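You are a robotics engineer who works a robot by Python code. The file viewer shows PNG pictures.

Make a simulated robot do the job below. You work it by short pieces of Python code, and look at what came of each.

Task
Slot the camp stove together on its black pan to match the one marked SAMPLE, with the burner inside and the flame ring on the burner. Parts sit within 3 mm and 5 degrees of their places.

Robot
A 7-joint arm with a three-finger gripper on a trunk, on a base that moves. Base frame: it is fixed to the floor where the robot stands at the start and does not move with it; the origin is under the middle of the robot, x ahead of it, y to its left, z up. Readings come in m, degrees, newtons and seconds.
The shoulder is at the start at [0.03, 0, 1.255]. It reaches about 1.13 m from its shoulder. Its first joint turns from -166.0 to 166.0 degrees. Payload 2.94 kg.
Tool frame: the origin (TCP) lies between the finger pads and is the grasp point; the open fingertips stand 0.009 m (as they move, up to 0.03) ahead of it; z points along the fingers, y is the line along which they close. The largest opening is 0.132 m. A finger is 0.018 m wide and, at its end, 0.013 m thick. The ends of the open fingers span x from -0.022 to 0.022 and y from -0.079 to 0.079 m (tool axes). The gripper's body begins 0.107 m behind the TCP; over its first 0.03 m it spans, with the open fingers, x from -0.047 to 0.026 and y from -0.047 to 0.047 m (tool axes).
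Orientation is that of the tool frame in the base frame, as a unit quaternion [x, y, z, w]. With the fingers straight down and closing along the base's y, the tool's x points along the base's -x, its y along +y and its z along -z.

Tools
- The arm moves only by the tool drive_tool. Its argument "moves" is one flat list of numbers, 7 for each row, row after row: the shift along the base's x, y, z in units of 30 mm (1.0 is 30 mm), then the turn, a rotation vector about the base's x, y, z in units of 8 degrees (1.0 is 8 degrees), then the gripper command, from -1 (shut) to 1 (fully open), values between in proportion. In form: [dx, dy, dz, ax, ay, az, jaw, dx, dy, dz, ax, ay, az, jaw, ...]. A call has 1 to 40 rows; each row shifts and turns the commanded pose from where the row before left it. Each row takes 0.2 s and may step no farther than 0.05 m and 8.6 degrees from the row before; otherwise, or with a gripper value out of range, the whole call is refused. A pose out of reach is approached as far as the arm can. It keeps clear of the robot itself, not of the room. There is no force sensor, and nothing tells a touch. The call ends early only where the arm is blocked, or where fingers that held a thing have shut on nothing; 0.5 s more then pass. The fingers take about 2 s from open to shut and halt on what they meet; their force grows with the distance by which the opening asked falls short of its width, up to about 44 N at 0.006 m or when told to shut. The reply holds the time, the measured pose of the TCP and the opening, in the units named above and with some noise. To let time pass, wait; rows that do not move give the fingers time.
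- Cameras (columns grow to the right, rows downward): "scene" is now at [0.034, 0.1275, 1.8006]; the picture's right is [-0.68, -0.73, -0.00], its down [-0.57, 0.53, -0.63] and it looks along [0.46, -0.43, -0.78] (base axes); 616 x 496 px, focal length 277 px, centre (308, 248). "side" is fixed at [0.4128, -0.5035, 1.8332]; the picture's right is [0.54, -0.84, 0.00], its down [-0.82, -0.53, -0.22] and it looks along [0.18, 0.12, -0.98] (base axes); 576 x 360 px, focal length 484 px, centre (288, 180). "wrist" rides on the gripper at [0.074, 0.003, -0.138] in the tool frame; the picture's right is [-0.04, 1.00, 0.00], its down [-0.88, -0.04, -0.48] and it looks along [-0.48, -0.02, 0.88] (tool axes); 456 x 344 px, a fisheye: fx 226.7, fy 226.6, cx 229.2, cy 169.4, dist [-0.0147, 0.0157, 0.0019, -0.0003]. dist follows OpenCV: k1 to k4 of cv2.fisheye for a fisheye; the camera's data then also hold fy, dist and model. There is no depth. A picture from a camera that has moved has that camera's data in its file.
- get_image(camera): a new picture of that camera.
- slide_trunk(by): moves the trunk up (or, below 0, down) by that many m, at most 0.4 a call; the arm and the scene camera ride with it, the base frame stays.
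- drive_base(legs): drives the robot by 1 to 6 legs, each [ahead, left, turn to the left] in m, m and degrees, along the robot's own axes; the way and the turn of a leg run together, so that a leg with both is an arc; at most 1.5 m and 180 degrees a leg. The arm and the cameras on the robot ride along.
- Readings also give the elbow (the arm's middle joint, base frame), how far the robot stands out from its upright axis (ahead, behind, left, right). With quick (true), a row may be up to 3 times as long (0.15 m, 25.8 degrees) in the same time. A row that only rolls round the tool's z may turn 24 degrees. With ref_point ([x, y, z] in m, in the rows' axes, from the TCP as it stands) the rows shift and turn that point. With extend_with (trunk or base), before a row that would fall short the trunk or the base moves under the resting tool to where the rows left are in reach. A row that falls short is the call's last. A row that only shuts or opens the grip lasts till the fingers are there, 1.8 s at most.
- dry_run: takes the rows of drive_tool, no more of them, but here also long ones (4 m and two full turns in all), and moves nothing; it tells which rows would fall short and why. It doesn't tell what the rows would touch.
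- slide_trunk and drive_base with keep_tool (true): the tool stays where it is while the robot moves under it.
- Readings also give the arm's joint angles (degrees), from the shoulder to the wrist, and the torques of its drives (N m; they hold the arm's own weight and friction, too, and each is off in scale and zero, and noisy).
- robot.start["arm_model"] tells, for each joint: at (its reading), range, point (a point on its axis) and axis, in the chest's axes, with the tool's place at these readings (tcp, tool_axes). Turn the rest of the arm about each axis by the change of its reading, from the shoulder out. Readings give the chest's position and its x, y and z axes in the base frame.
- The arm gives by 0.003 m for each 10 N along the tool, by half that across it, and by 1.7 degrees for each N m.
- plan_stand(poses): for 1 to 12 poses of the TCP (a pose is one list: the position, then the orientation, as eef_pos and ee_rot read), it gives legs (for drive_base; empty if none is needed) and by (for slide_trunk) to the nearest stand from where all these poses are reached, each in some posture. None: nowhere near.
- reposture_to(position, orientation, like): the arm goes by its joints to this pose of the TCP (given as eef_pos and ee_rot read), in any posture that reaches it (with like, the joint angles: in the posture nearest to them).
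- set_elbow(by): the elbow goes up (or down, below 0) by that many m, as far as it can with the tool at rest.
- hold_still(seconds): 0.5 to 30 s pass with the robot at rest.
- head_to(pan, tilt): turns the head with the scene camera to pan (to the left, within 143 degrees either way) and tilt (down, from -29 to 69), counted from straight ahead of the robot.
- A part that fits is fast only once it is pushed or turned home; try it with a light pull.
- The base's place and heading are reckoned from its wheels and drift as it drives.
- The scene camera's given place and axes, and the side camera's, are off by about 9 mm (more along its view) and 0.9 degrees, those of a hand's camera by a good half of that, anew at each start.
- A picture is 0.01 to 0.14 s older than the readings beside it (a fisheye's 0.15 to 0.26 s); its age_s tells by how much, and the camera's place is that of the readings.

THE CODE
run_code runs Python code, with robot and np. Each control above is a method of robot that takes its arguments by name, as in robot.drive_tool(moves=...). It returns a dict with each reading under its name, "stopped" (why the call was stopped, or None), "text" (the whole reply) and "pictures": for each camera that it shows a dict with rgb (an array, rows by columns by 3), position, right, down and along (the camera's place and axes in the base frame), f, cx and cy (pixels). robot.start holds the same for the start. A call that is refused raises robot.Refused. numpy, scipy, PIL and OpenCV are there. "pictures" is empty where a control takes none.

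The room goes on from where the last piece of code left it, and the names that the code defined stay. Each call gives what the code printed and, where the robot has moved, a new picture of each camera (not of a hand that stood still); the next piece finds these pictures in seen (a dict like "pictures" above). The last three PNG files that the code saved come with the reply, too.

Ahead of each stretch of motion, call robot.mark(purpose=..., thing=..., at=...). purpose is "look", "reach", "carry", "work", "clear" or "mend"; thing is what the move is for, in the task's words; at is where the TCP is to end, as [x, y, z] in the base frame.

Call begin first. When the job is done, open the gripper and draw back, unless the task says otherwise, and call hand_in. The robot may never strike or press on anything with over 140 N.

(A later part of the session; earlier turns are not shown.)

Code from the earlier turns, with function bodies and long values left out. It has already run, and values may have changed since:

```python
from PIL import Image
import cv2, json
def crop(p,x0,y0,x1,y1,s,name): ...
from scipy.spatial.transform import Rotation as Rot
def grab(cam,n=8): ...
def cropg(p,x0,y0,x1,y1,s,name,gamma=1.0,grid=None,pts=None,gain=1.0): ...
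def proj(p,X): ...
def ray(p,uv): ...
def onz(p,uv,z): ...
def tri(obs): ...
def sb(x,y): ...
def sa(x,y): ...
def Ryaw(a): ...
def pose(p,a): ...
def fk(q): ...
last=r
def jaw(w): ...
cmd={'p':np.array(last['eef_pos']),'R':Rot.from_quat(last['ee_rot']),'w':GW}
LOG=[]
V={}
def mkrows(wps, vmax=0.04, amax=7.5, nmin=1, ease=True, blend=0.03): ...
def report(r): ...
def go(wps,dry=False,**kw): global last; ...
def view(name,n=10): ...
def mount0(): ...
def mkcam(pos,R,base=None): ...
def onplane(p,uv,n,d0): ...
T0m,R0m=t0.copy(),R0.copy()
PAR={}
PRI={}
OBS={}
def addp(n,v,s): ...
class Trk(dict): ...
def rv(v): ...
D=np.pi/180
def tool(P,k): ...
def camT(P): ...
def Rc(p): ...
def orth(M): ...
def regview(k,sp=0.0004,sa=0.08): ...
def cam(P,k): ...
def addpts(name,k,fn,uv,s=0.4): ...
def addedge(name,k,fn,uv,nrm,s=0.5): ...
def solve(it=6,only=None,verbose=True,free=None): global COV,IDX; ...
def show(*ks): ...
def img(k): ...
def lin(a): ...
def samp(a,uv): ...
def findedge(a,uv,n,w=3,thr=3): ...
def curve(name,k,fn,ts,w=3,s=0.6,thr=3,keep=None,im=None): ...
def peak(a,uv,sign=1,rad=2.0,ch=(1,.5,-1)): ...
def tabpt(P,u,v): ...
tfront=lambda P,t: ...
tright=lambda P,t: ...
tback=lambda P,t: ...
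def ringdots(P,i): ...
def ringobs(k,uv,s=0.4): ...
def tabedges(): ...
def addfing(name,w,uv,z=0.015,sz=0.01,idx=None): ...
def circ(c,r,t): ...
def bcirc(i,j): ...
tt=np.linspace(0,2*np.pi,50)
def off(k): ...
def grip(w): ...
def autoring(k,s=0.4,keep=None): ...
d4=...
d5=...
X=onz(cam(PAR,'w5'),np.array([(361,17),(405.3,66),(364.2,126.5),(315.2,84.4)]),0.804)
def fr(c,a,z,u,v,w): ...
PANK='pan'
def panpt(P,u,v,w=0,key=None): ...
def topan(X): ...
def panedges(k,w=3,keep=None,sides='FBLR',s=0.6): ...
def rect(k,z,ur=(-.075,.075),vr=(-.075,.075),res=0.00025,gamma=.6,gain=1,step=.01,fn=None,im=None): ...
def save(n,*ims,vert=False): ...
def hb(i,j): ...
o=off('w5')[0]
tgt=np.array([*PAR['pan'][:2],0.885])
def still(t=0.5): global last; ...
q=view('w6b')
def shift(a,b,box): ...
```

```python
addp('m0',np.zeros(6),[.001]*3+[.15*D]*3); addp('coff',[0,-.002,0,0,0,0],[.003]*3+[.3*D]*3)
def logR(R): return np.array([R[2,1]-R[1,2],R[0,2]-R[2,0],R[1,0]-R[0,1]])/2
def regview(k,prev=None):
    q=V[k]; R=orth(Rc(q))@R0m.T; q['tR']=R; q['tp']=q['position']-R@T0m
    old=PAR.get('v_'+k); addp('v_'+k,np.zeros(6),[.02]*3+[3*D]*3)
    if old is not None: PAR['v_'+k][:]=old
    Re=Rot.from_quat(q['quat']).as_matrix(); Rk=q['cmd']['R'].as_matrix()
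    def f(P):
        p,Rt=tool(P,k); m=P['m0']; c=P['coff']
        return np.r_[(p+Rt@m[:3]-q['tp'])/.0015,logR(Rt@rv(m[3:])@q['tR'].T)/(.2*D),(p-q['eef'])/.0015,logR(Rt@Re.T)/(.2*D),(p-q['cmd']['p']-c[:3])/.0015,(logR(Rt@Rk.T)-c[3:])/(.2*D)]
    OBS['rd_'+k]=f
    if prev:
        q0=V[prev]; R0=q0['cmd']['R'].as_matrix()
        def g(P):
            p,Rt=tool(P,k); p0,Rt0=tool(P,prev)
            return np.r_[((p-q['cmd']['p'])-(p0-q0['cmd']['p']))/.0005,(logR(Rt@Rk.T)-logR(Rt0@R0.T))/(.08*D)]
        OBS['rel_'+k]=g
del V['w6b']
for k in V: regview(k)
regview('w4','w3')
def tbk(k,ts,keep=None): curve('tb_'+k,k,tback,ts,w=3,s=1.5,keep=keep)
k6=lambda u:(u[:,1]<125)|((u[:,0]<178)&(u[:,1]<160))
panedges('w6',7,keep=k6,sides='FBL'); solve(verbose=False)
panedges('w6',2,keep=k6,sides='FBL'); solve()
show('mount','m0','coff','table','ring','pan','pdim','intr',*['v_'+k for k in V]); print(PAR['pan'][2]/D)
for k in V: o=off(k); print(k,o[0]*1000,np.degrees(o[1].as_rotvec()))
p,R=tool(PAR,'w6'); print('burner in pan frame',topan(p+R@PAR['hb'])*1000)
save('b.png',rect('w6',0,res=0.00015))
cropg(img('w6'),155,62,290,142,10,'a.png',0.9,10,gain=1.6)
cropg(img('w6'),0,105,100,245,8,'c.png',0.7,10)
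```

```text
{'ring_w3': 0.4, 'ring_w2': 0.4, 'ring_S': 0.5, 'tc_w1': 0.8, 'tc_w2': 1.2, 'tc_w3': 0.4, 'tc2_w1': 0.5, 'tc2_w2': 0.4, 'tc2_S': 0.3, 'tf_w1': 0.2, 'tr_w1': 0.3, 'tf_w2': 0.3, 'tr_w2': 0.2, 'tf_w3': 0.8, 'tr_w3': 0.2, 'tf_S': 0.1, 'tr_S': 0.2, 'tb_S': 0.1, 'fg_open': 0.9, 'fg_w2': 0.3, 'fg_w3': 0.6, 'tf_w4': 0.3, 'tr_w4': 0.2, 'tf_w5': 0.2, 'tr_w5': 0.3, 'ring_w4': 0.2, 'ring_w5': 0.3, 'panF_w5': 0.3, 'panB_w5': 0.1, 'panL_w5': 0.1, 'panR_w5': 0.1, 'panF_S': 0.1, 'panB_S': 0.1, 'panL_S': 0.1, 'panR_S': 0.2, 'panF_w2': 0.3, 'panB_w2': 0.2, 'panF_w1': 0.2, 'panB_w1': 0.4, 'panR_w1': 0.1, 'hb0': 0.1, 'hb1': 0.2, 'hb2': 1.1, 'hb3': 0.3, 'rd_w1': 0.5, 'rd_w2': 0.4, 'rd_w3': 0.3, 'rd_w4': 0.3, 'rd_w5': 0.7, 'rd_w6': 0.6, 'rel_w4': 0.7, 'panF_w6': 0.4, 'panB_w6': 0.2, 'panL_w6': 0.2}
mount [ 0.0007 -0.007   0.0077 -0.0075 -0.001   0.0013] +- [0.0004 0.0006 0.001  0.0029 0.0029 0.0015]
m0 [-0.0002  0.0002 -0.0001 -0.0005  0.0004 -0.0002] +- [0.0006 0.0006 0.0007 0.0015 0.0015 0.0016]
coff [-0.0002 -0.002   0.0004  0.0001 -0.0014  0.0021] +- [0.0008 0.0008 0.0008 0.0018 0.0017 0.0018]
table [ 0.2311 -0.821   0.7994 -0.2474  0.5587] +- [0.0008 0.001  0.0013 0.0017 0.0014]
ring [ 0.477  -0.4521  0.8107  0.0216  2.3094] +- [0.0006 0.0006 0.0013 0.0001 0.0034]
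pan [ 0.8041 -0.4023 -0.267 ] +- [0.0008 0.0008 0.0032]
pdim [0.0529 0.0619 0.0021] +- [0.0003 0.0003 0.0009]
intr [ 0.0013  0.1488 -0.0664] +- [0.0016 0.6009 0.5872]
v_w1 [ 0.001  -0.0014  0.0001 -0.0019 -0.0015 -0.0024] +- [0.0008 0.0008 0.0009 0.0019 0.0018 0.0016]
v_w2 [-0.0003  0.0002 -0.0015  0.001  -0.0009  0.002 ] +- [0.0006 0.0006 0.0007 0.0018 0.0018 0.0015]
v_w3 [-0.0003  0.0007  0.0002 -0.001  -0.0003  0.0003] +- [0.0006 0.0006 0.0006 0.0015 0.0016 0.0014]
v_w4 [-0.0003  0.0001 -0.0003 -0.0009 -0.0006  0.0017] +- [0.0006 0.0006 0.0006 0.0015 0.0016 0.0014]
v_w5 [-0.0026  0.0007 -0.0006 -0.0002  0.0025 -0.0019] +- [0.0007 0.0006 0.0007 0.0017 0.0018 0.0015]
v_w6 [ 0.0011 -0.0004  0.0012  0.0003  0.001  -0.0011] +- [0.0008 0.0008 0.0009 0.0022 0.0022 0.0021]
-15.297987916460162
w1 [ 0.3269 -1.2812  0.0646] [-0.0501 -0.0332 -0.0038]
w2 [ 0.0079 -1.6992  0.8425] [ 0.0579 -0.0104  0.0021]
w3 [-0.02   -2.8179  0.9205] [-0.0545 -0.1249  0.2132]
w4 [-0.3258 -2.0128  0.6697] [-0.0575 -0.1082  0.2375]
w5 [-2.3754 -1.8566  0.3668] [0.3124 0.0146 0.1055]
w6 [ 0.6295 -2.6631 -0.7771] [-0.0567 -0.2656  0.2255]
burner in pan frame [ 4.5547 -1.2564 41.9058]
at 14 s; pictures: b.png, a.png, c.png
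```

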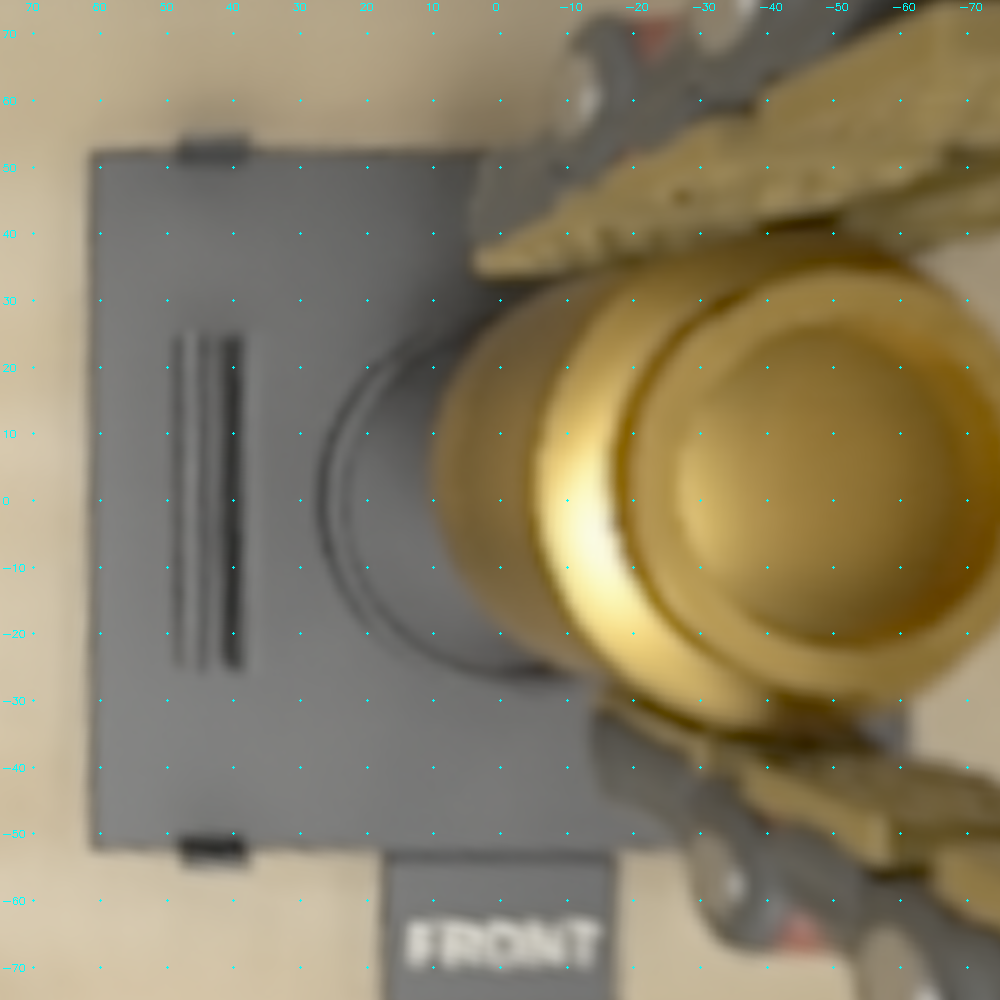

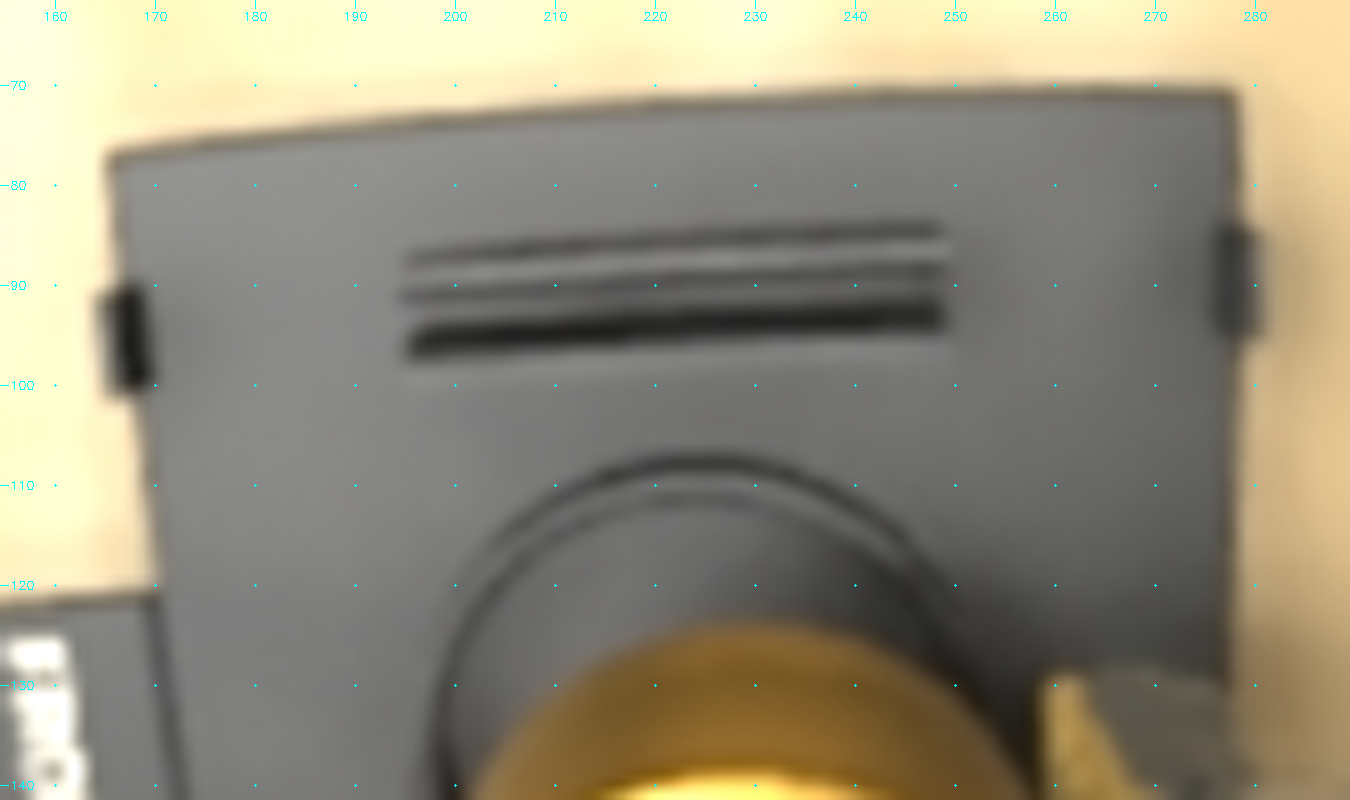

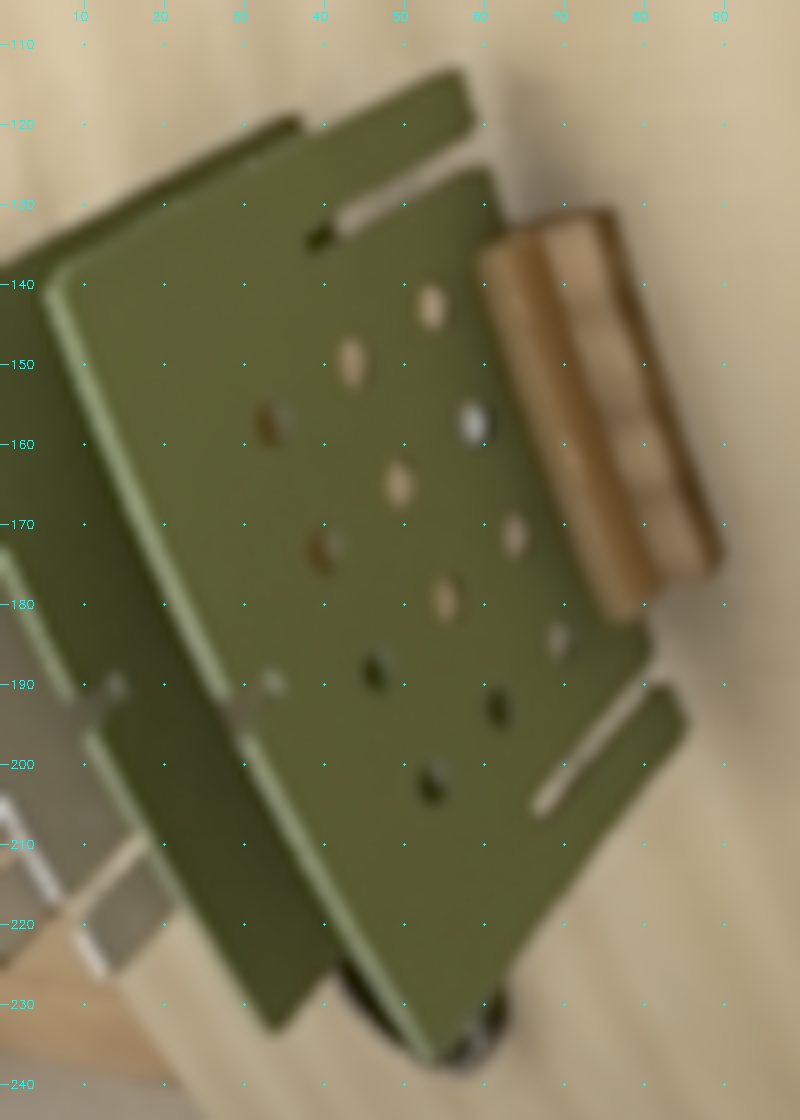

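```python
def panR(): return Rot.from_euler('z',PAR[PANK][2]).as_matrix()
def rel(d,dR=None,w=None,**kw):
    R=cmd['R'] if dR is None else Rot.from_rotvec(panR()@np.array(dR,float)*D)*cmd['R']
    return go([(cmd['p']+panR()@np.array(d,float)/1000,R,cmd['w'] if w is None else w)],**kw)
def at(d): return [float(x) for x in cmd['p']+PAR['coff'][:3]+panR()@np.array(d,float)/1000]
robot.mark(purpose='carry',thing='burner',at=at([-4.5,1.2,-33]))
rel([-4.5,1.2,-33],vmax=0.02,nmin=3)
q=view('w7'); regview('w7','w6'); solve(verbose=False,it=2)
panedges('w7',5,keep=k6,sides='FBL'); solve(verbose=False)
panedges('w7',2,keep=k6,sides='FBL'); solve(verbose='w7')
show('mount','table','pan','pdim')
for k in ['w6','w7']:
    p,R=tool(PAR,k); print('burner in pan frame',topan(p+R@PAR['hb'])*1000, off(k)[0]*1000)
save('b.png',rect('w7',0,res=0.00015))
cropg(img('w7'),145,68,310,168,9,'a.png',0.9,10,gain=1.6)
```

```text
t 15.6 pos [ 0.8026 -0.4018  0.8524] err mm [-1.  -3.5  1.3] deg [-0.04 -0.32  0.33] w 0.0473 stopped None
   q [13.0, 52.8, 21.9, 64.2, 0.2, 40.4, 92.4] tau [-0.67, -38.15, -24.38, -9.87, 0.19, 0.29, -0.03] chest [0.0827, -0.245, 1.2538]
{'rd_w7': 0.4, 'rel_w7': 1.0, 'panF_w7': 0.9, 'panB_w7': 0.2, 'panL_w7': 0.2}
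mount [ 0.0007 -0.007   0.0078 -0.0073 -0.001   0.0013] +- [0.0004 0.0006 0.001  0.0029 0.0029 0.0014]
table [ 0.231  -0.821   0.7995 -0.2472  0.5587] +- [0.0008 0.0009 0.0013 0.0016 0.0013]
pan [ 0.804  -0.4023 -0.2668] +- [0.0007 0.0007 0.0028]
pdim [0.053  0.0619 0.002 ] +- [0.0003 0.0002 0.0009]
burner in pan frame [ 4.5361 -1.2747 42.4801] [ 0.4675 -2.6504 -0.2026]
burner in pan frame [-0.8749 -0.7577  9.8695] [-0.5771 -3.0679  0.1868]
at 16 s; pictures: scene, wrist, side, b.png, a.png
```

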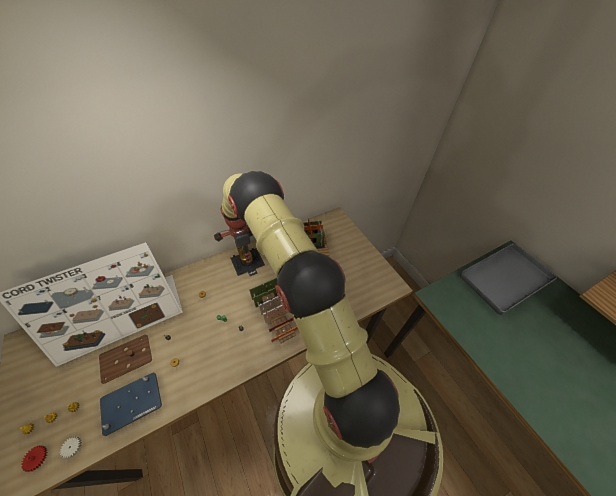

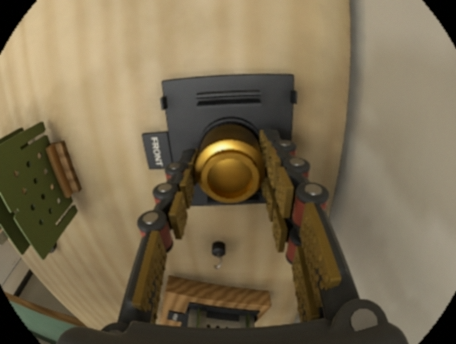

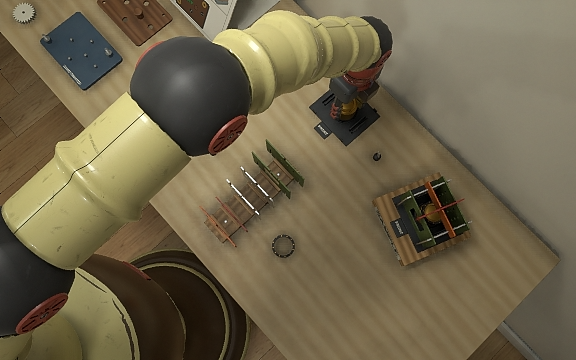

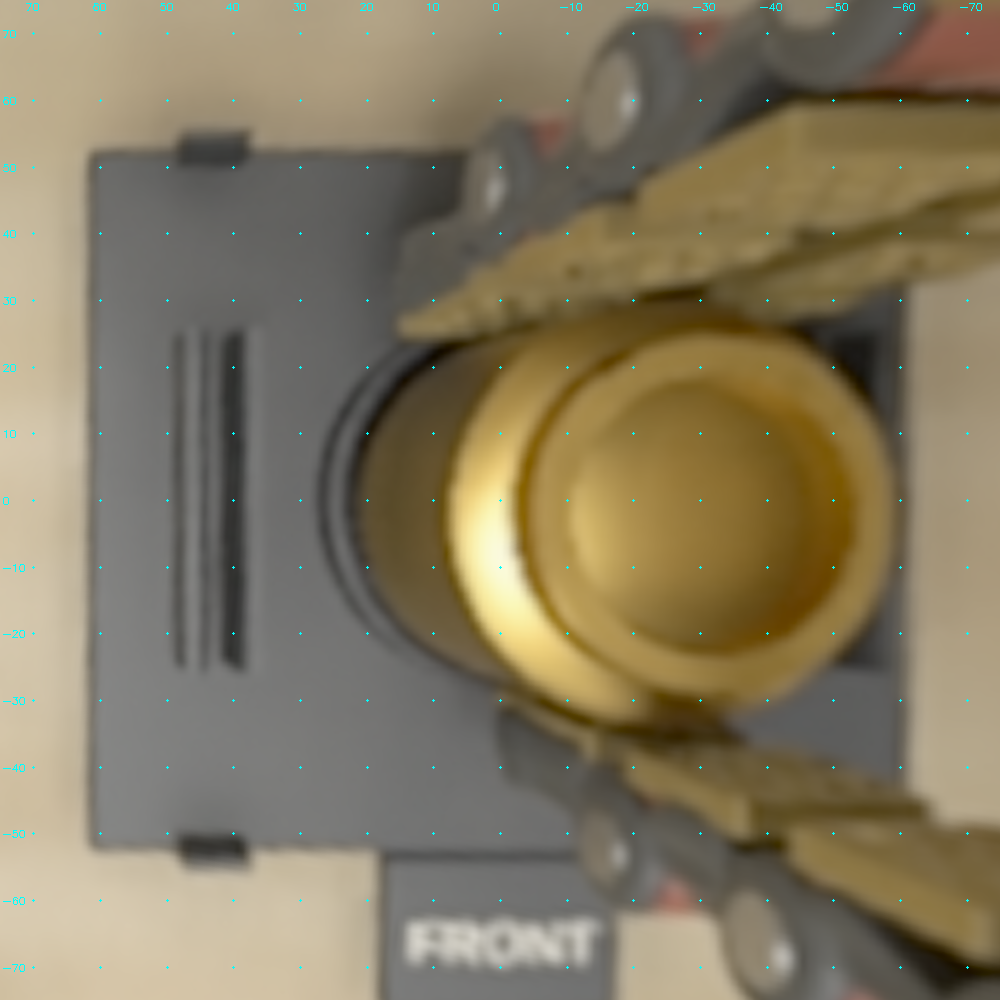

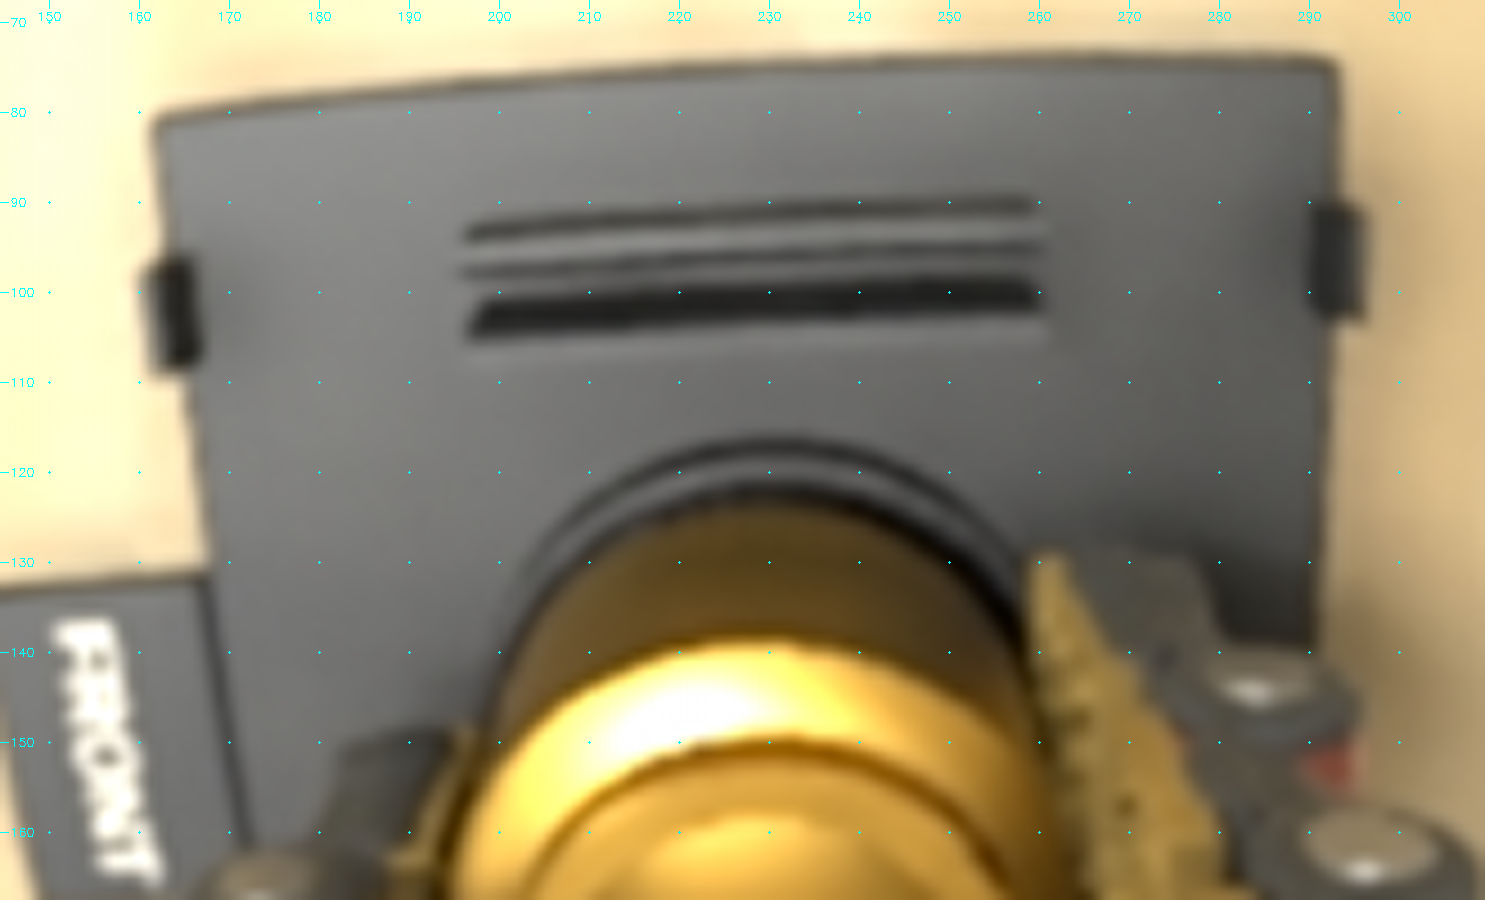

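```python
def force(r,r0):
    q=r['joint angles']; p,R,pts=fk(q); J=[]
    for i in range(7):
        q2=list(q); q2[i]+=0.01; p2,R2,_=fk(q2); J.append(np.r_[(p2-p),logR(R2@R.T)]/(0.01*D))
    J=np.array(J); dt=np.array(r['joint torques'])-np.array(r0['joint torques']); w=1/np.array([.5,.6,.5,.4,.15,.2,.1])
    F=np.linalg.lstsq(J[:,:3]*w[:,None],-dt*w,rcond=None)[0]; return np.round(F@panR(),1)
def moved(r0): return np.round((np.array(last['eef_pos'])-r0['eef_pos'])@panR()*1000,2)
r0=last
robot.mark(purpose='carry',thing='burner',at=at([1,0.6,-9.5]))
go([(cmd['p']+panR()@[.001,.0006,-.002],cmd['R'],cmd['w']),(cmd['p']+panR()@[.001,.0006,-.0095],cmd['R'],cmd['w'])],vmax=0.004,blend=0.001)
print(moved(r0),force(last,r0))
q=view('w8'); regview('w8'); solve(verbose=False,it=2)
panedges('w8',5,keep=k6,sides='FBL'); solve(verbose=False)
panedges('w8',2,keep=k6,sides='FBL'); solve(verbose='w8')
for k in ['w7','w8']:
    p,R=tool(PAR,k); print('burner in pan frame',topan(p+R@PAR['hb'])*1000, off(k)[0]*1000)
cropg(img('w8'),145,68,310,218,7,'a.png',0.9,10,gain=1.6)
```

```text
t 16.4 pos [ 0.8038 -0.4005  0.8465] err mm [-0.9 -2.5  4.9] deg [ 0.03 -0.41  0.23] w 0.0473 stopped None
   q [12.9, 53.7, 21.8, 63.4, 0.3, 40.4, 92.4] tau [-1.75, -32.96, -21.28, -9.27, 0.77, -0.64, -0.11] chest [0.0808, -0.2449, 1.2549]
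[ 0.81  1.57 -5.9 ] [-3.7 -2.4  9.4]
{'rd_w8': 0.7, 'panF_w8': 1.1, 'panB_w8': 0.3, 'panL_w8': 0.1}
burner in pan frame [-0.8455 -0.7954  9.7617] [-0.8347 -3.0421  0.1074]
burner in pan frame [0.847  0.442  4.8111] [-0.0525 -2.6644  4.6588]
at 16 s; pictures: scene, wrist, side, a.png
```

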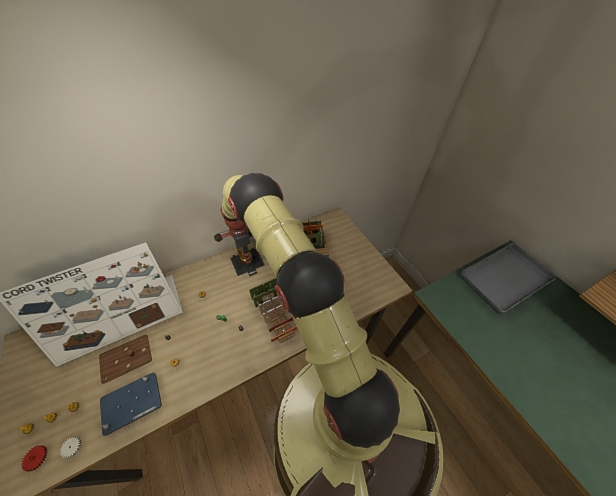

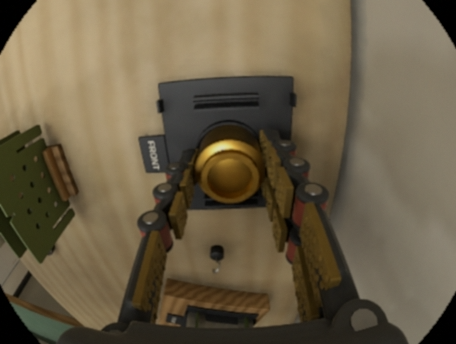

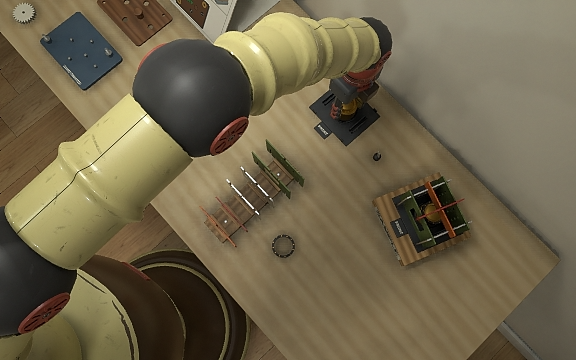

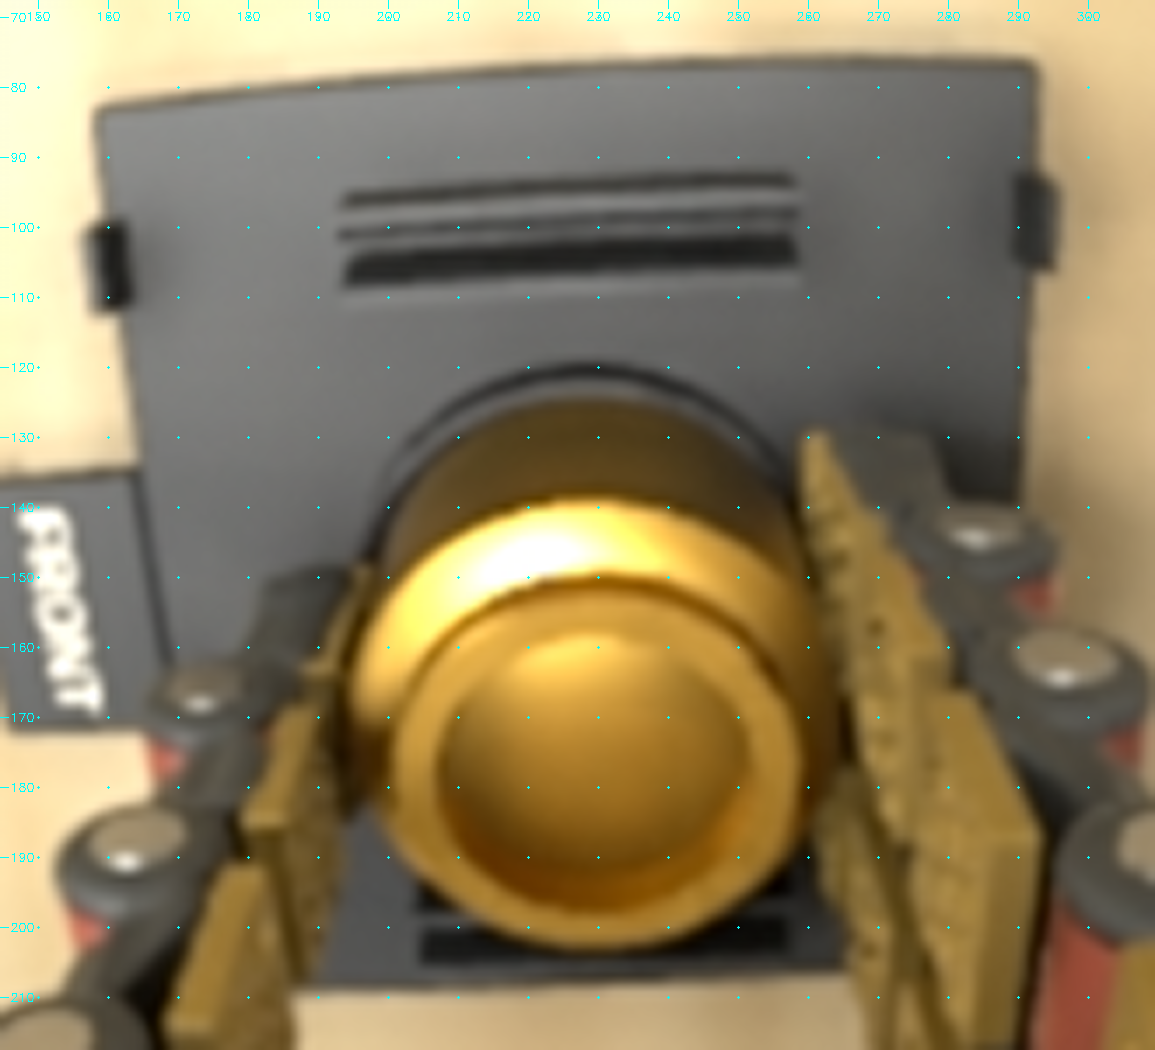

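```python
PAR['burner'][:]=[0.4,-0.553]
X,e=tri([(cam(PAR,'w2'),(229,119.6)),(cam(PAR,'w3'),(227.3,144.3)),(cam(PAR,'S'),(303.6,305.5))]); PAR['burner'][:]=onz(cam(PAR,'w3'),(227.3,144.3),PAR['table'][2]+0.043)[:2]
addp('burner4',PAR['burner'],[.01,.01])
def f(P):
    p,R=tool(P,'w4'); X=p+R@P['hb']; return np.r_[(X[2]-P['table'][2])/.0002,((X[:2]-P['burner'])@R[:2,0])/.0007]
OBS['hb_on_table']=f
PRI['bdim']=(np.array([0.0245,0.033,0.019,0.043,0.015]),np.array([.001,.005,.003,.005,.003])); PRI['hb'][1][2]=0.003
addp('eb',[0.0],[0.3])
for i in range(3):
    curve('hb0','T',hb(0,None),np.radians(np.arange(-60,61,10)),im='w5',w=2,s=.4)
    curve('hb1','T',hb(0,1),np.radians(np.arange(-70,71,10)),im='w7',w=2,s=1)
    curve('hb2','T',hb(2,3),np.radians(np.r_[np.arange(110,251,10),np.arange(-60,61,10)]),im='w7',w=1.5,s=.4)
    curve('hb3','T',hb(4,3),np.radians(np.arange(70,291,10)),im='w7',w=1.5,s=.4)
    for k,a0 in [('w2',140),('w3',110)]:
        curve('hb0'+k,k,bcirc(0,None),np.radians(a0+np.arange(-50,51,10)),w=2,s=.5)
        curve('hb1'+k,k,bcirc(0,1),np.radians(a0+np.arange(-130,131,15)),w=2,s=1)
        curve('hb3'+k,k,bcirc(4,3),np.radians(a0+np.arange(80,281,15)),w=1.5,s=.4)
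        curve('hb2'+k,k,bcirc(2,3),np.radians(a0+np.arange(160,201,10)),w=2,s=.5)
    solve(verbose='hb' if i==2 else False)
show('hb','bdim','burner','table')
kf=lambda u:(u[:,0]>194)&(u[:,0]<262)
for k in ['w7','w8']: panedges(k,2,keep=kf,sides='R')
solve(verbose='w8'); show('pdim')
for k in ['w7','w8']:
    p,R=tool(PAR,k); print('burner in pan frame',topan(p+R@PAR['hb'])*1000, off(k)[0]*1000)
a=cropg(img('w7'),185,115,275,210,8,None,0.7,10,[proj(cam(PAR,'T'),hb(i,j)(PAR,tt)) for i,j in [(0,None),(0,1),(2,3),(4,3)]])
b=cropg(img('w3'),185,90,275,185,8,None,0.7,10,[proj(cam(PAR,'w3'),bcirc(i,j)(PAR,tt)) for i,j in [(0,None),(0,1),(2,3),(4,3)]])
save('a.png',a,b)
def plot(series,xr,yr,W=1400,H=500,xs=1,name=None):
    a=np.full((H,W,3),255,np.uint8); cols=[(255,0,0),(0,150,0),(0,0,255),(0,0,0),(255,0,255),(200,150,0),(0,180,180)]
    X=lambda x:(np.asarray(x)-xr[0])/(xr[1]-xr[0])*W; Y=lambda y:H-(np.asarray(y)-yr[0])/(yr[1]-yr[0])*H
    for x in np.arange(np.ceil(xr[0]/xs)*xs,xr[1],xs):
        cv2.line(a,(int(X(x)),0),(int(X(x)),H),(220,220,220),1); cv2.putText(a,'%g'%x,(int(X(x))-8,H-5),0,.35,(0,0,0),1)
    for i,(x,y) in enumerate(series): cv2.polylines(a,[np.round(np.c_[X(x),Y(y)]*16).astype(np.int32)],False,cols[i%7],1,cv2.LINE_AA,4)
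    if name: Image.fromarray(a).save(name)
    return a
def prof(k,X): return samp(img(k),proj(cam(PAR,k),X)).mean(-1).mean(0)
vs=np.arange(15,66,.1); ser=[]
for k in ['w6','w7','w8','w5']:
    ser.append((vs,prof(k,panpt(PAR,np.linspace(-.002,.002,5)[:,None],vs[None]/1000,0)))); print(k,topan(cam(PAR,k)['position']))
ser.append((vs,prof('w5',panpt(PAR,np.linspace(-.002,.002,5)[:,None],-vs[None]/1000,0))))
plot(ser,(15,66),(0,120),name='b.png')
```

```text
{'hb_on_table': 0.2, 'hb0': 0.3, 'hb1': 0.5, 'hb2': 1.2, 'hb3': 0.8, 'hb0w2': 0.3, 'hb1w2': 0.6, 'hb3w2': 1.0, 'hb2w2': 1.9, 'hb0w3': 0.3, 'hb1w3': 0.7, 'hb3w3': 0.5, 'hb2w3': 0.6}
hb [-0.0004  0.0001  0.0391] +- [0.0004 0.0002 0.0011]
bdim [0.0239 0.0331 0.0194 0.0426 0.0149] +- [0.0002 0.0006 0.0001 0.0005 0.0001]
burner [ 0.3998 -0.5523] +- [0.0006 0.0006]
table [ 0.231  -0.8211  0.7995 -0.2469  0.5586] +- [0.0008 0.0009 0.0012 0.0015 0.0012]
{'rd_w8': 0.8, 'panF_w8': 1.2, 'panB_w8': 0.2, 'panL_w8': 0.1, 'panR_w8': 0.2}
pdim [0.0531 0.0619 0.0015] +- [0.0002 0.0002 0.0007]
burner in pan frame [-0.8675  0.1638 11.2303] [-0.8187 -3.0806  0.2203]
burner in pan frame [0.8461 1.3969 6.463 ] [-0.0117 -2.6998  4.9533]
w6 [0.0075 0.0762 0.2123]
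w7 [0.0021 0.0767 0.1797]
w8 [0.0037 0.0777 0.1751]
w5 [-0.1677 -0.0941  0.2941]
at 16 s; pictures: a.png, b.png
```

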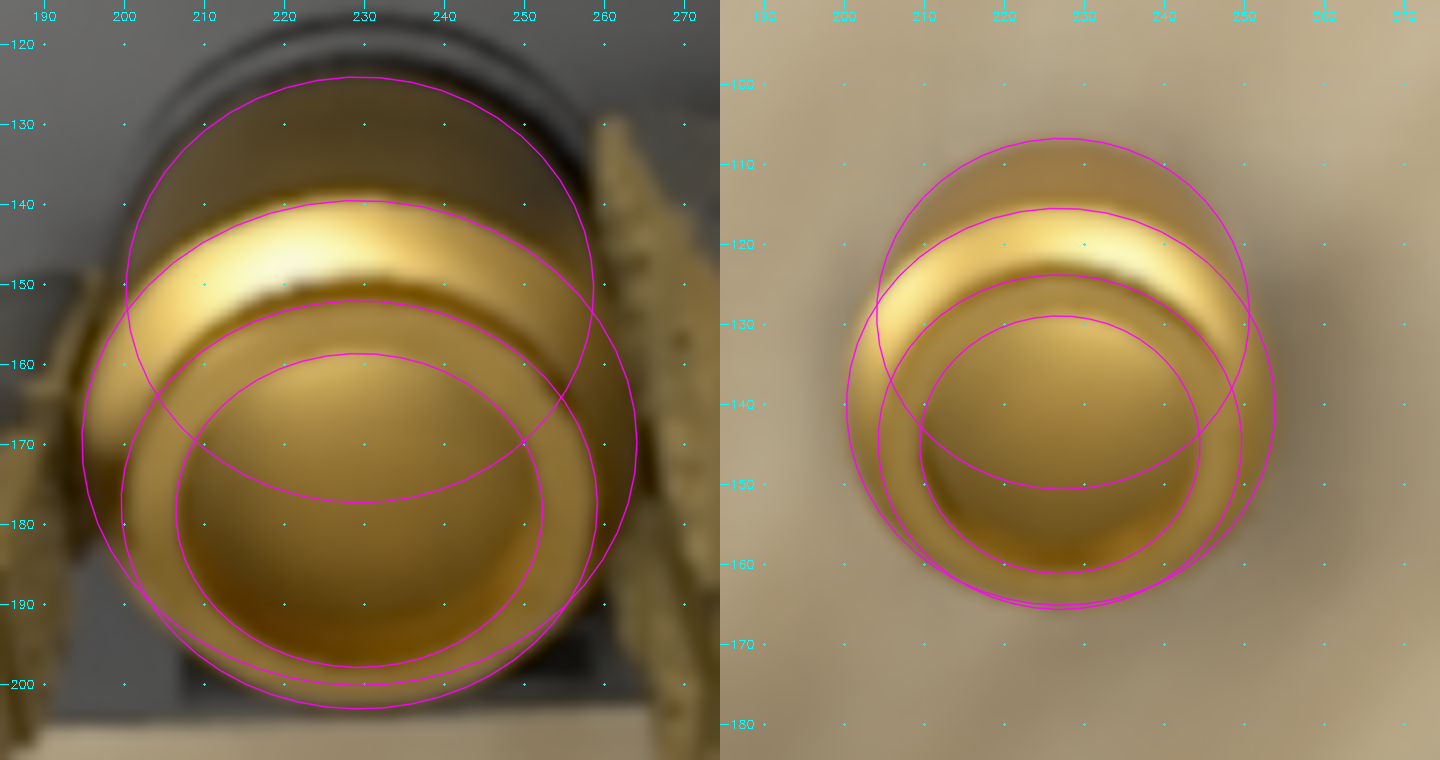

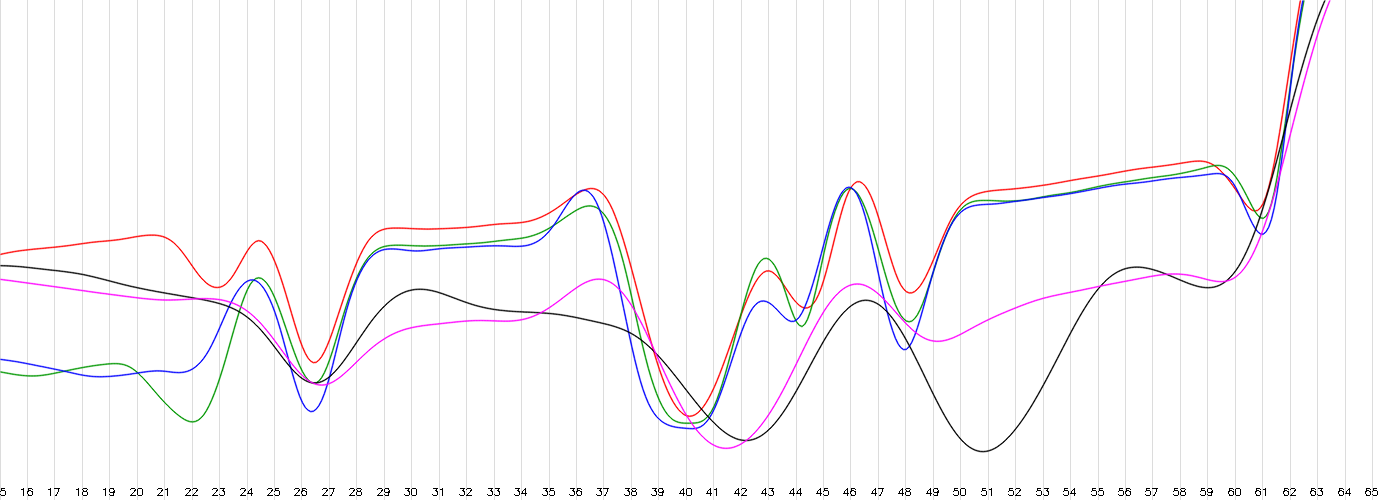

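```python
def locate(k,keepF=None,keepR=None,sides='FBL',w0=5,prev=None):
    q=view(k); regview(k,prev); solve(verbose=False,it=2,free=['v_'+k])
    for w in (w0,2):
        panedges(k,w,keep=keepF,sides=sides)
        if keepR: panedges(k,w,keep=keepR,sides='R')
        solve(verbose=k if w==2 else False,free=['v_'+k])
    return q
r0=last
robot.mark(purpose='carry',thing='burner',at=at([-.6,-1.1,5]))
go([(cmd['p']+[0,0,.004],cmd['R'],cmd['w']),(cmd['p']+panR()@[-.0006,-.0011,.005],cmd['R'],cmd['w'])],vmax=0.004,blend=0.001)
print(moved(r0),force(last,V['w7']['read']))
locate('w9',k6,kf)
p,R=tool(PAR,'w9'); print('burner in pan frame',topan(p+R@PAR['hb'])*1000, off('w9')[0]*1000)
```

```text
t 18.0 pos [ 0.8023 -0.4028  0.8481] err mm [-1.5 -3.9  1.5] deg [-0.04 -0.32  0.23] w 0.0473 stopped None
   q [13.1, 53.2, 22.0, 63.9, 0.2, 40.2, 92.3] tau [0.16, -37.32, -23.9, -10.09, 0.13, 0.28, -0.09] chest [0.082, -0.2453, 1.2549]
[-0.84 -2.61  1.6 ] [-0.5  0.8  1.1]
{'rd_w9': 0.5, 'panF_w9': 1.3, 'panB_w9': 0.2, 'panL_w9': 0.1, 'panR_w9': 0.2}
burner in pan frame [ 0.0473 -0.5691  6.398 ] [-0.3716 -3.4608 -0.1117]
at 18 s; pictures: scene, wrist, side
```

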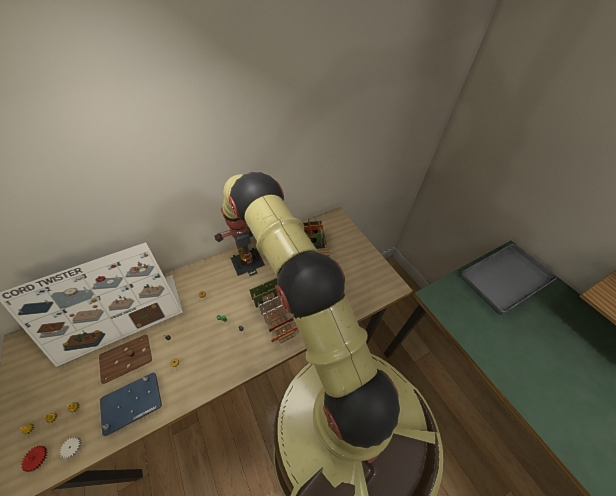

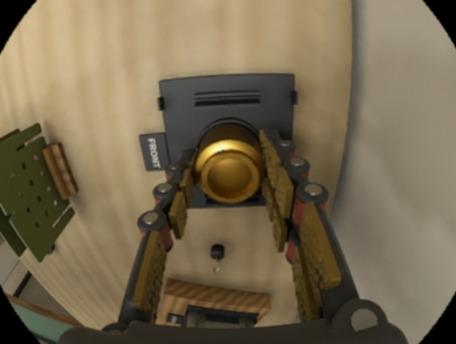

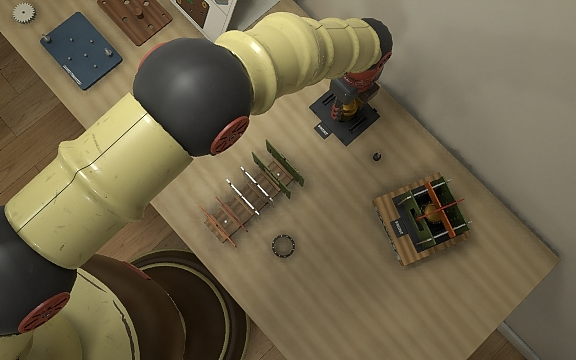

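```python
r0=last
robot.mark(purpose='carry',thing='burner',at=at([0,0.1,-6]))
rel([0,0.1,-6],vmax=0.003)
print(moved(r0),force(last,V['w7']['read']))
locate('w10',k6,kf)
p,R=tool(PAR,'w10'); print('burner in pan frame',topan(p+R@PAR['hb'])*1000, off('w10')[0]*1000)
cropg(img('w10'),145,68,310,218,7,'a.png',0.9,10,gain=1.6)
```

```text
t 18.9 pos [ 0.8043 -0.4033  0.8426] err mm [ 0.4 -4.5  2. ] deg [-0.04 -0.32  0.23] w 0.0473 stopped None
   q [13.1, 53.8, 22.0, 63.5, 0.2, 40.0, 92.3] tau [-0.55, -36.53, -22.4, -8.72, 0.15, 0.42, -0.06] chest [0.0818, -0.2452, 1.2549]
[ 2.06  0.04 -5.5 ] [0.7 0.2 2.4]
{'rd_w10': 0.4, 'panF_w10': 1.1, 'panB_w10': 0.1, 'panL_w10': 0.1, 'panR_w10': 0.4}
burner in pan frame [ 0.6953 -0.5168  1.5346] [ 0.2391 -3.6591  1.0246]
at 19 s; pictures: scene, wrist, side, a.png
```

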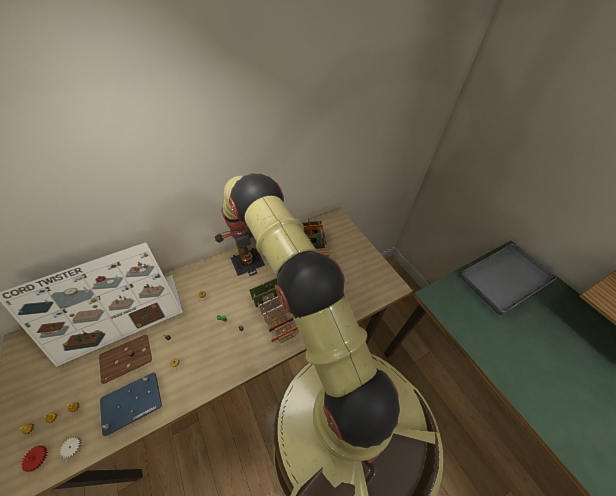

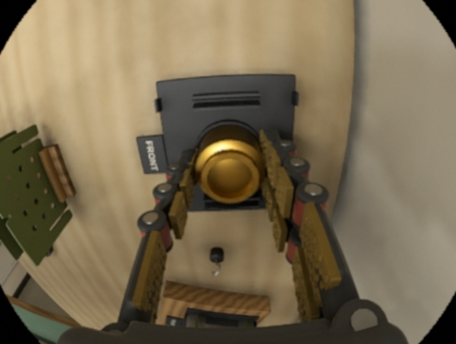

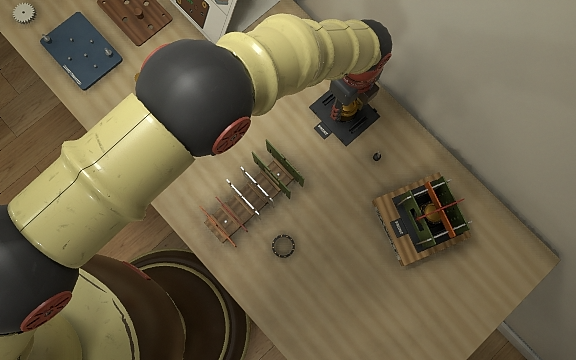

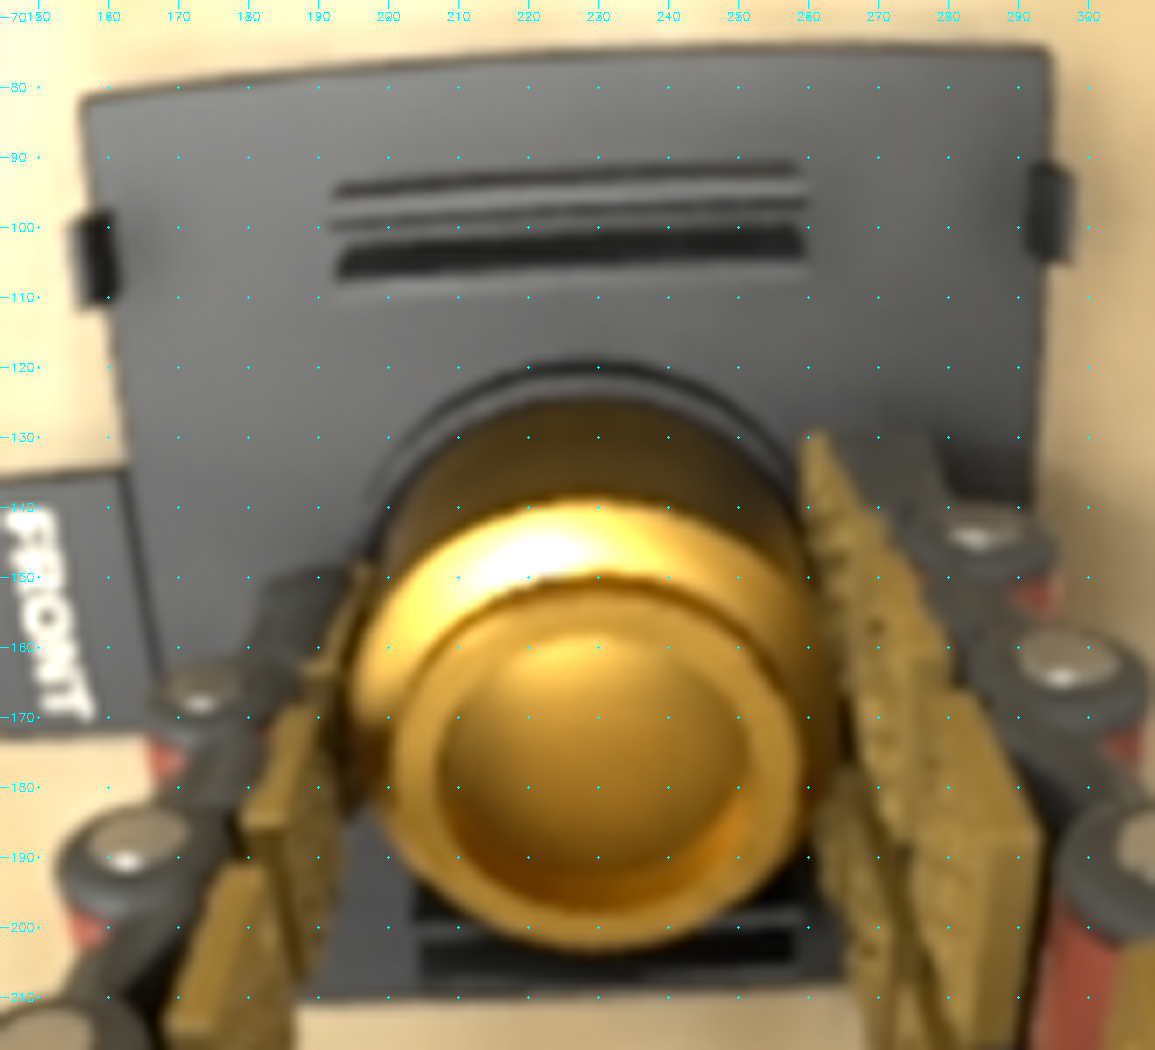

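```python
PRI['pdim'][0][2]=0.003; PRI['pdim'][1][2]=0.0002
robot.mark(purpose='clear',thing='burner',at=at([-10,0,80]))
grip(0.064)
go([(cmd['p']+[0,0,.04],cmd['R'],0.066),(cmd['p']+panR()@[-.01,0,.08],Ryaw(-98),0.07)],vmax=0.03)
locate('w11',lambda u:u[:,1]<125,lambda u:(u[:,0]>186)&(u[:,0]<270))
cropg(img('w11'),0,0,456,344,2.4,'a.png',0.7,20)
save('b.png',rect('w11',0,res=0.00015))
```

```text
t 19.9 pos [ 0.8025 -0.4017  0.8413] err mm [-1.4 -2.9  0.7] deg [-0.04 -0.32  0.23] w 0.0637 stopped None
   q [13.0, 53.8, 22.1, 63.6, 0.1, 39.8, 92.4] tau [-0.42, -37.33, -23.93, -9.95, 0.28, 0.26, -0.14] chest [0.0817, -0.2453, 1.2549]
t 21.2 pos [ 0.7935 -0.3998  0.9195] err mm [-0.7 -3.6 -1.1] deg [-0.1  -0.24 -0.03] w 0.0697 stopped None
   q [13.0, 45.1, 21.9, 69.1, -0.1, 43.3, 85.3] tau [0.0, -36.39, -23.73, -10.01, 0.32, 0.29, -0.14] chest [0.0817, -0.2451, 1.2549]
{'rd_w11': 0.5, 'panF_w11': 0.2, 'panB_w11': 0.2, 'panL_w11': 0.2, 'panR_w11': 0.3}
at 21 s; pictures: scene, wrist, side, a.png, b.png
```

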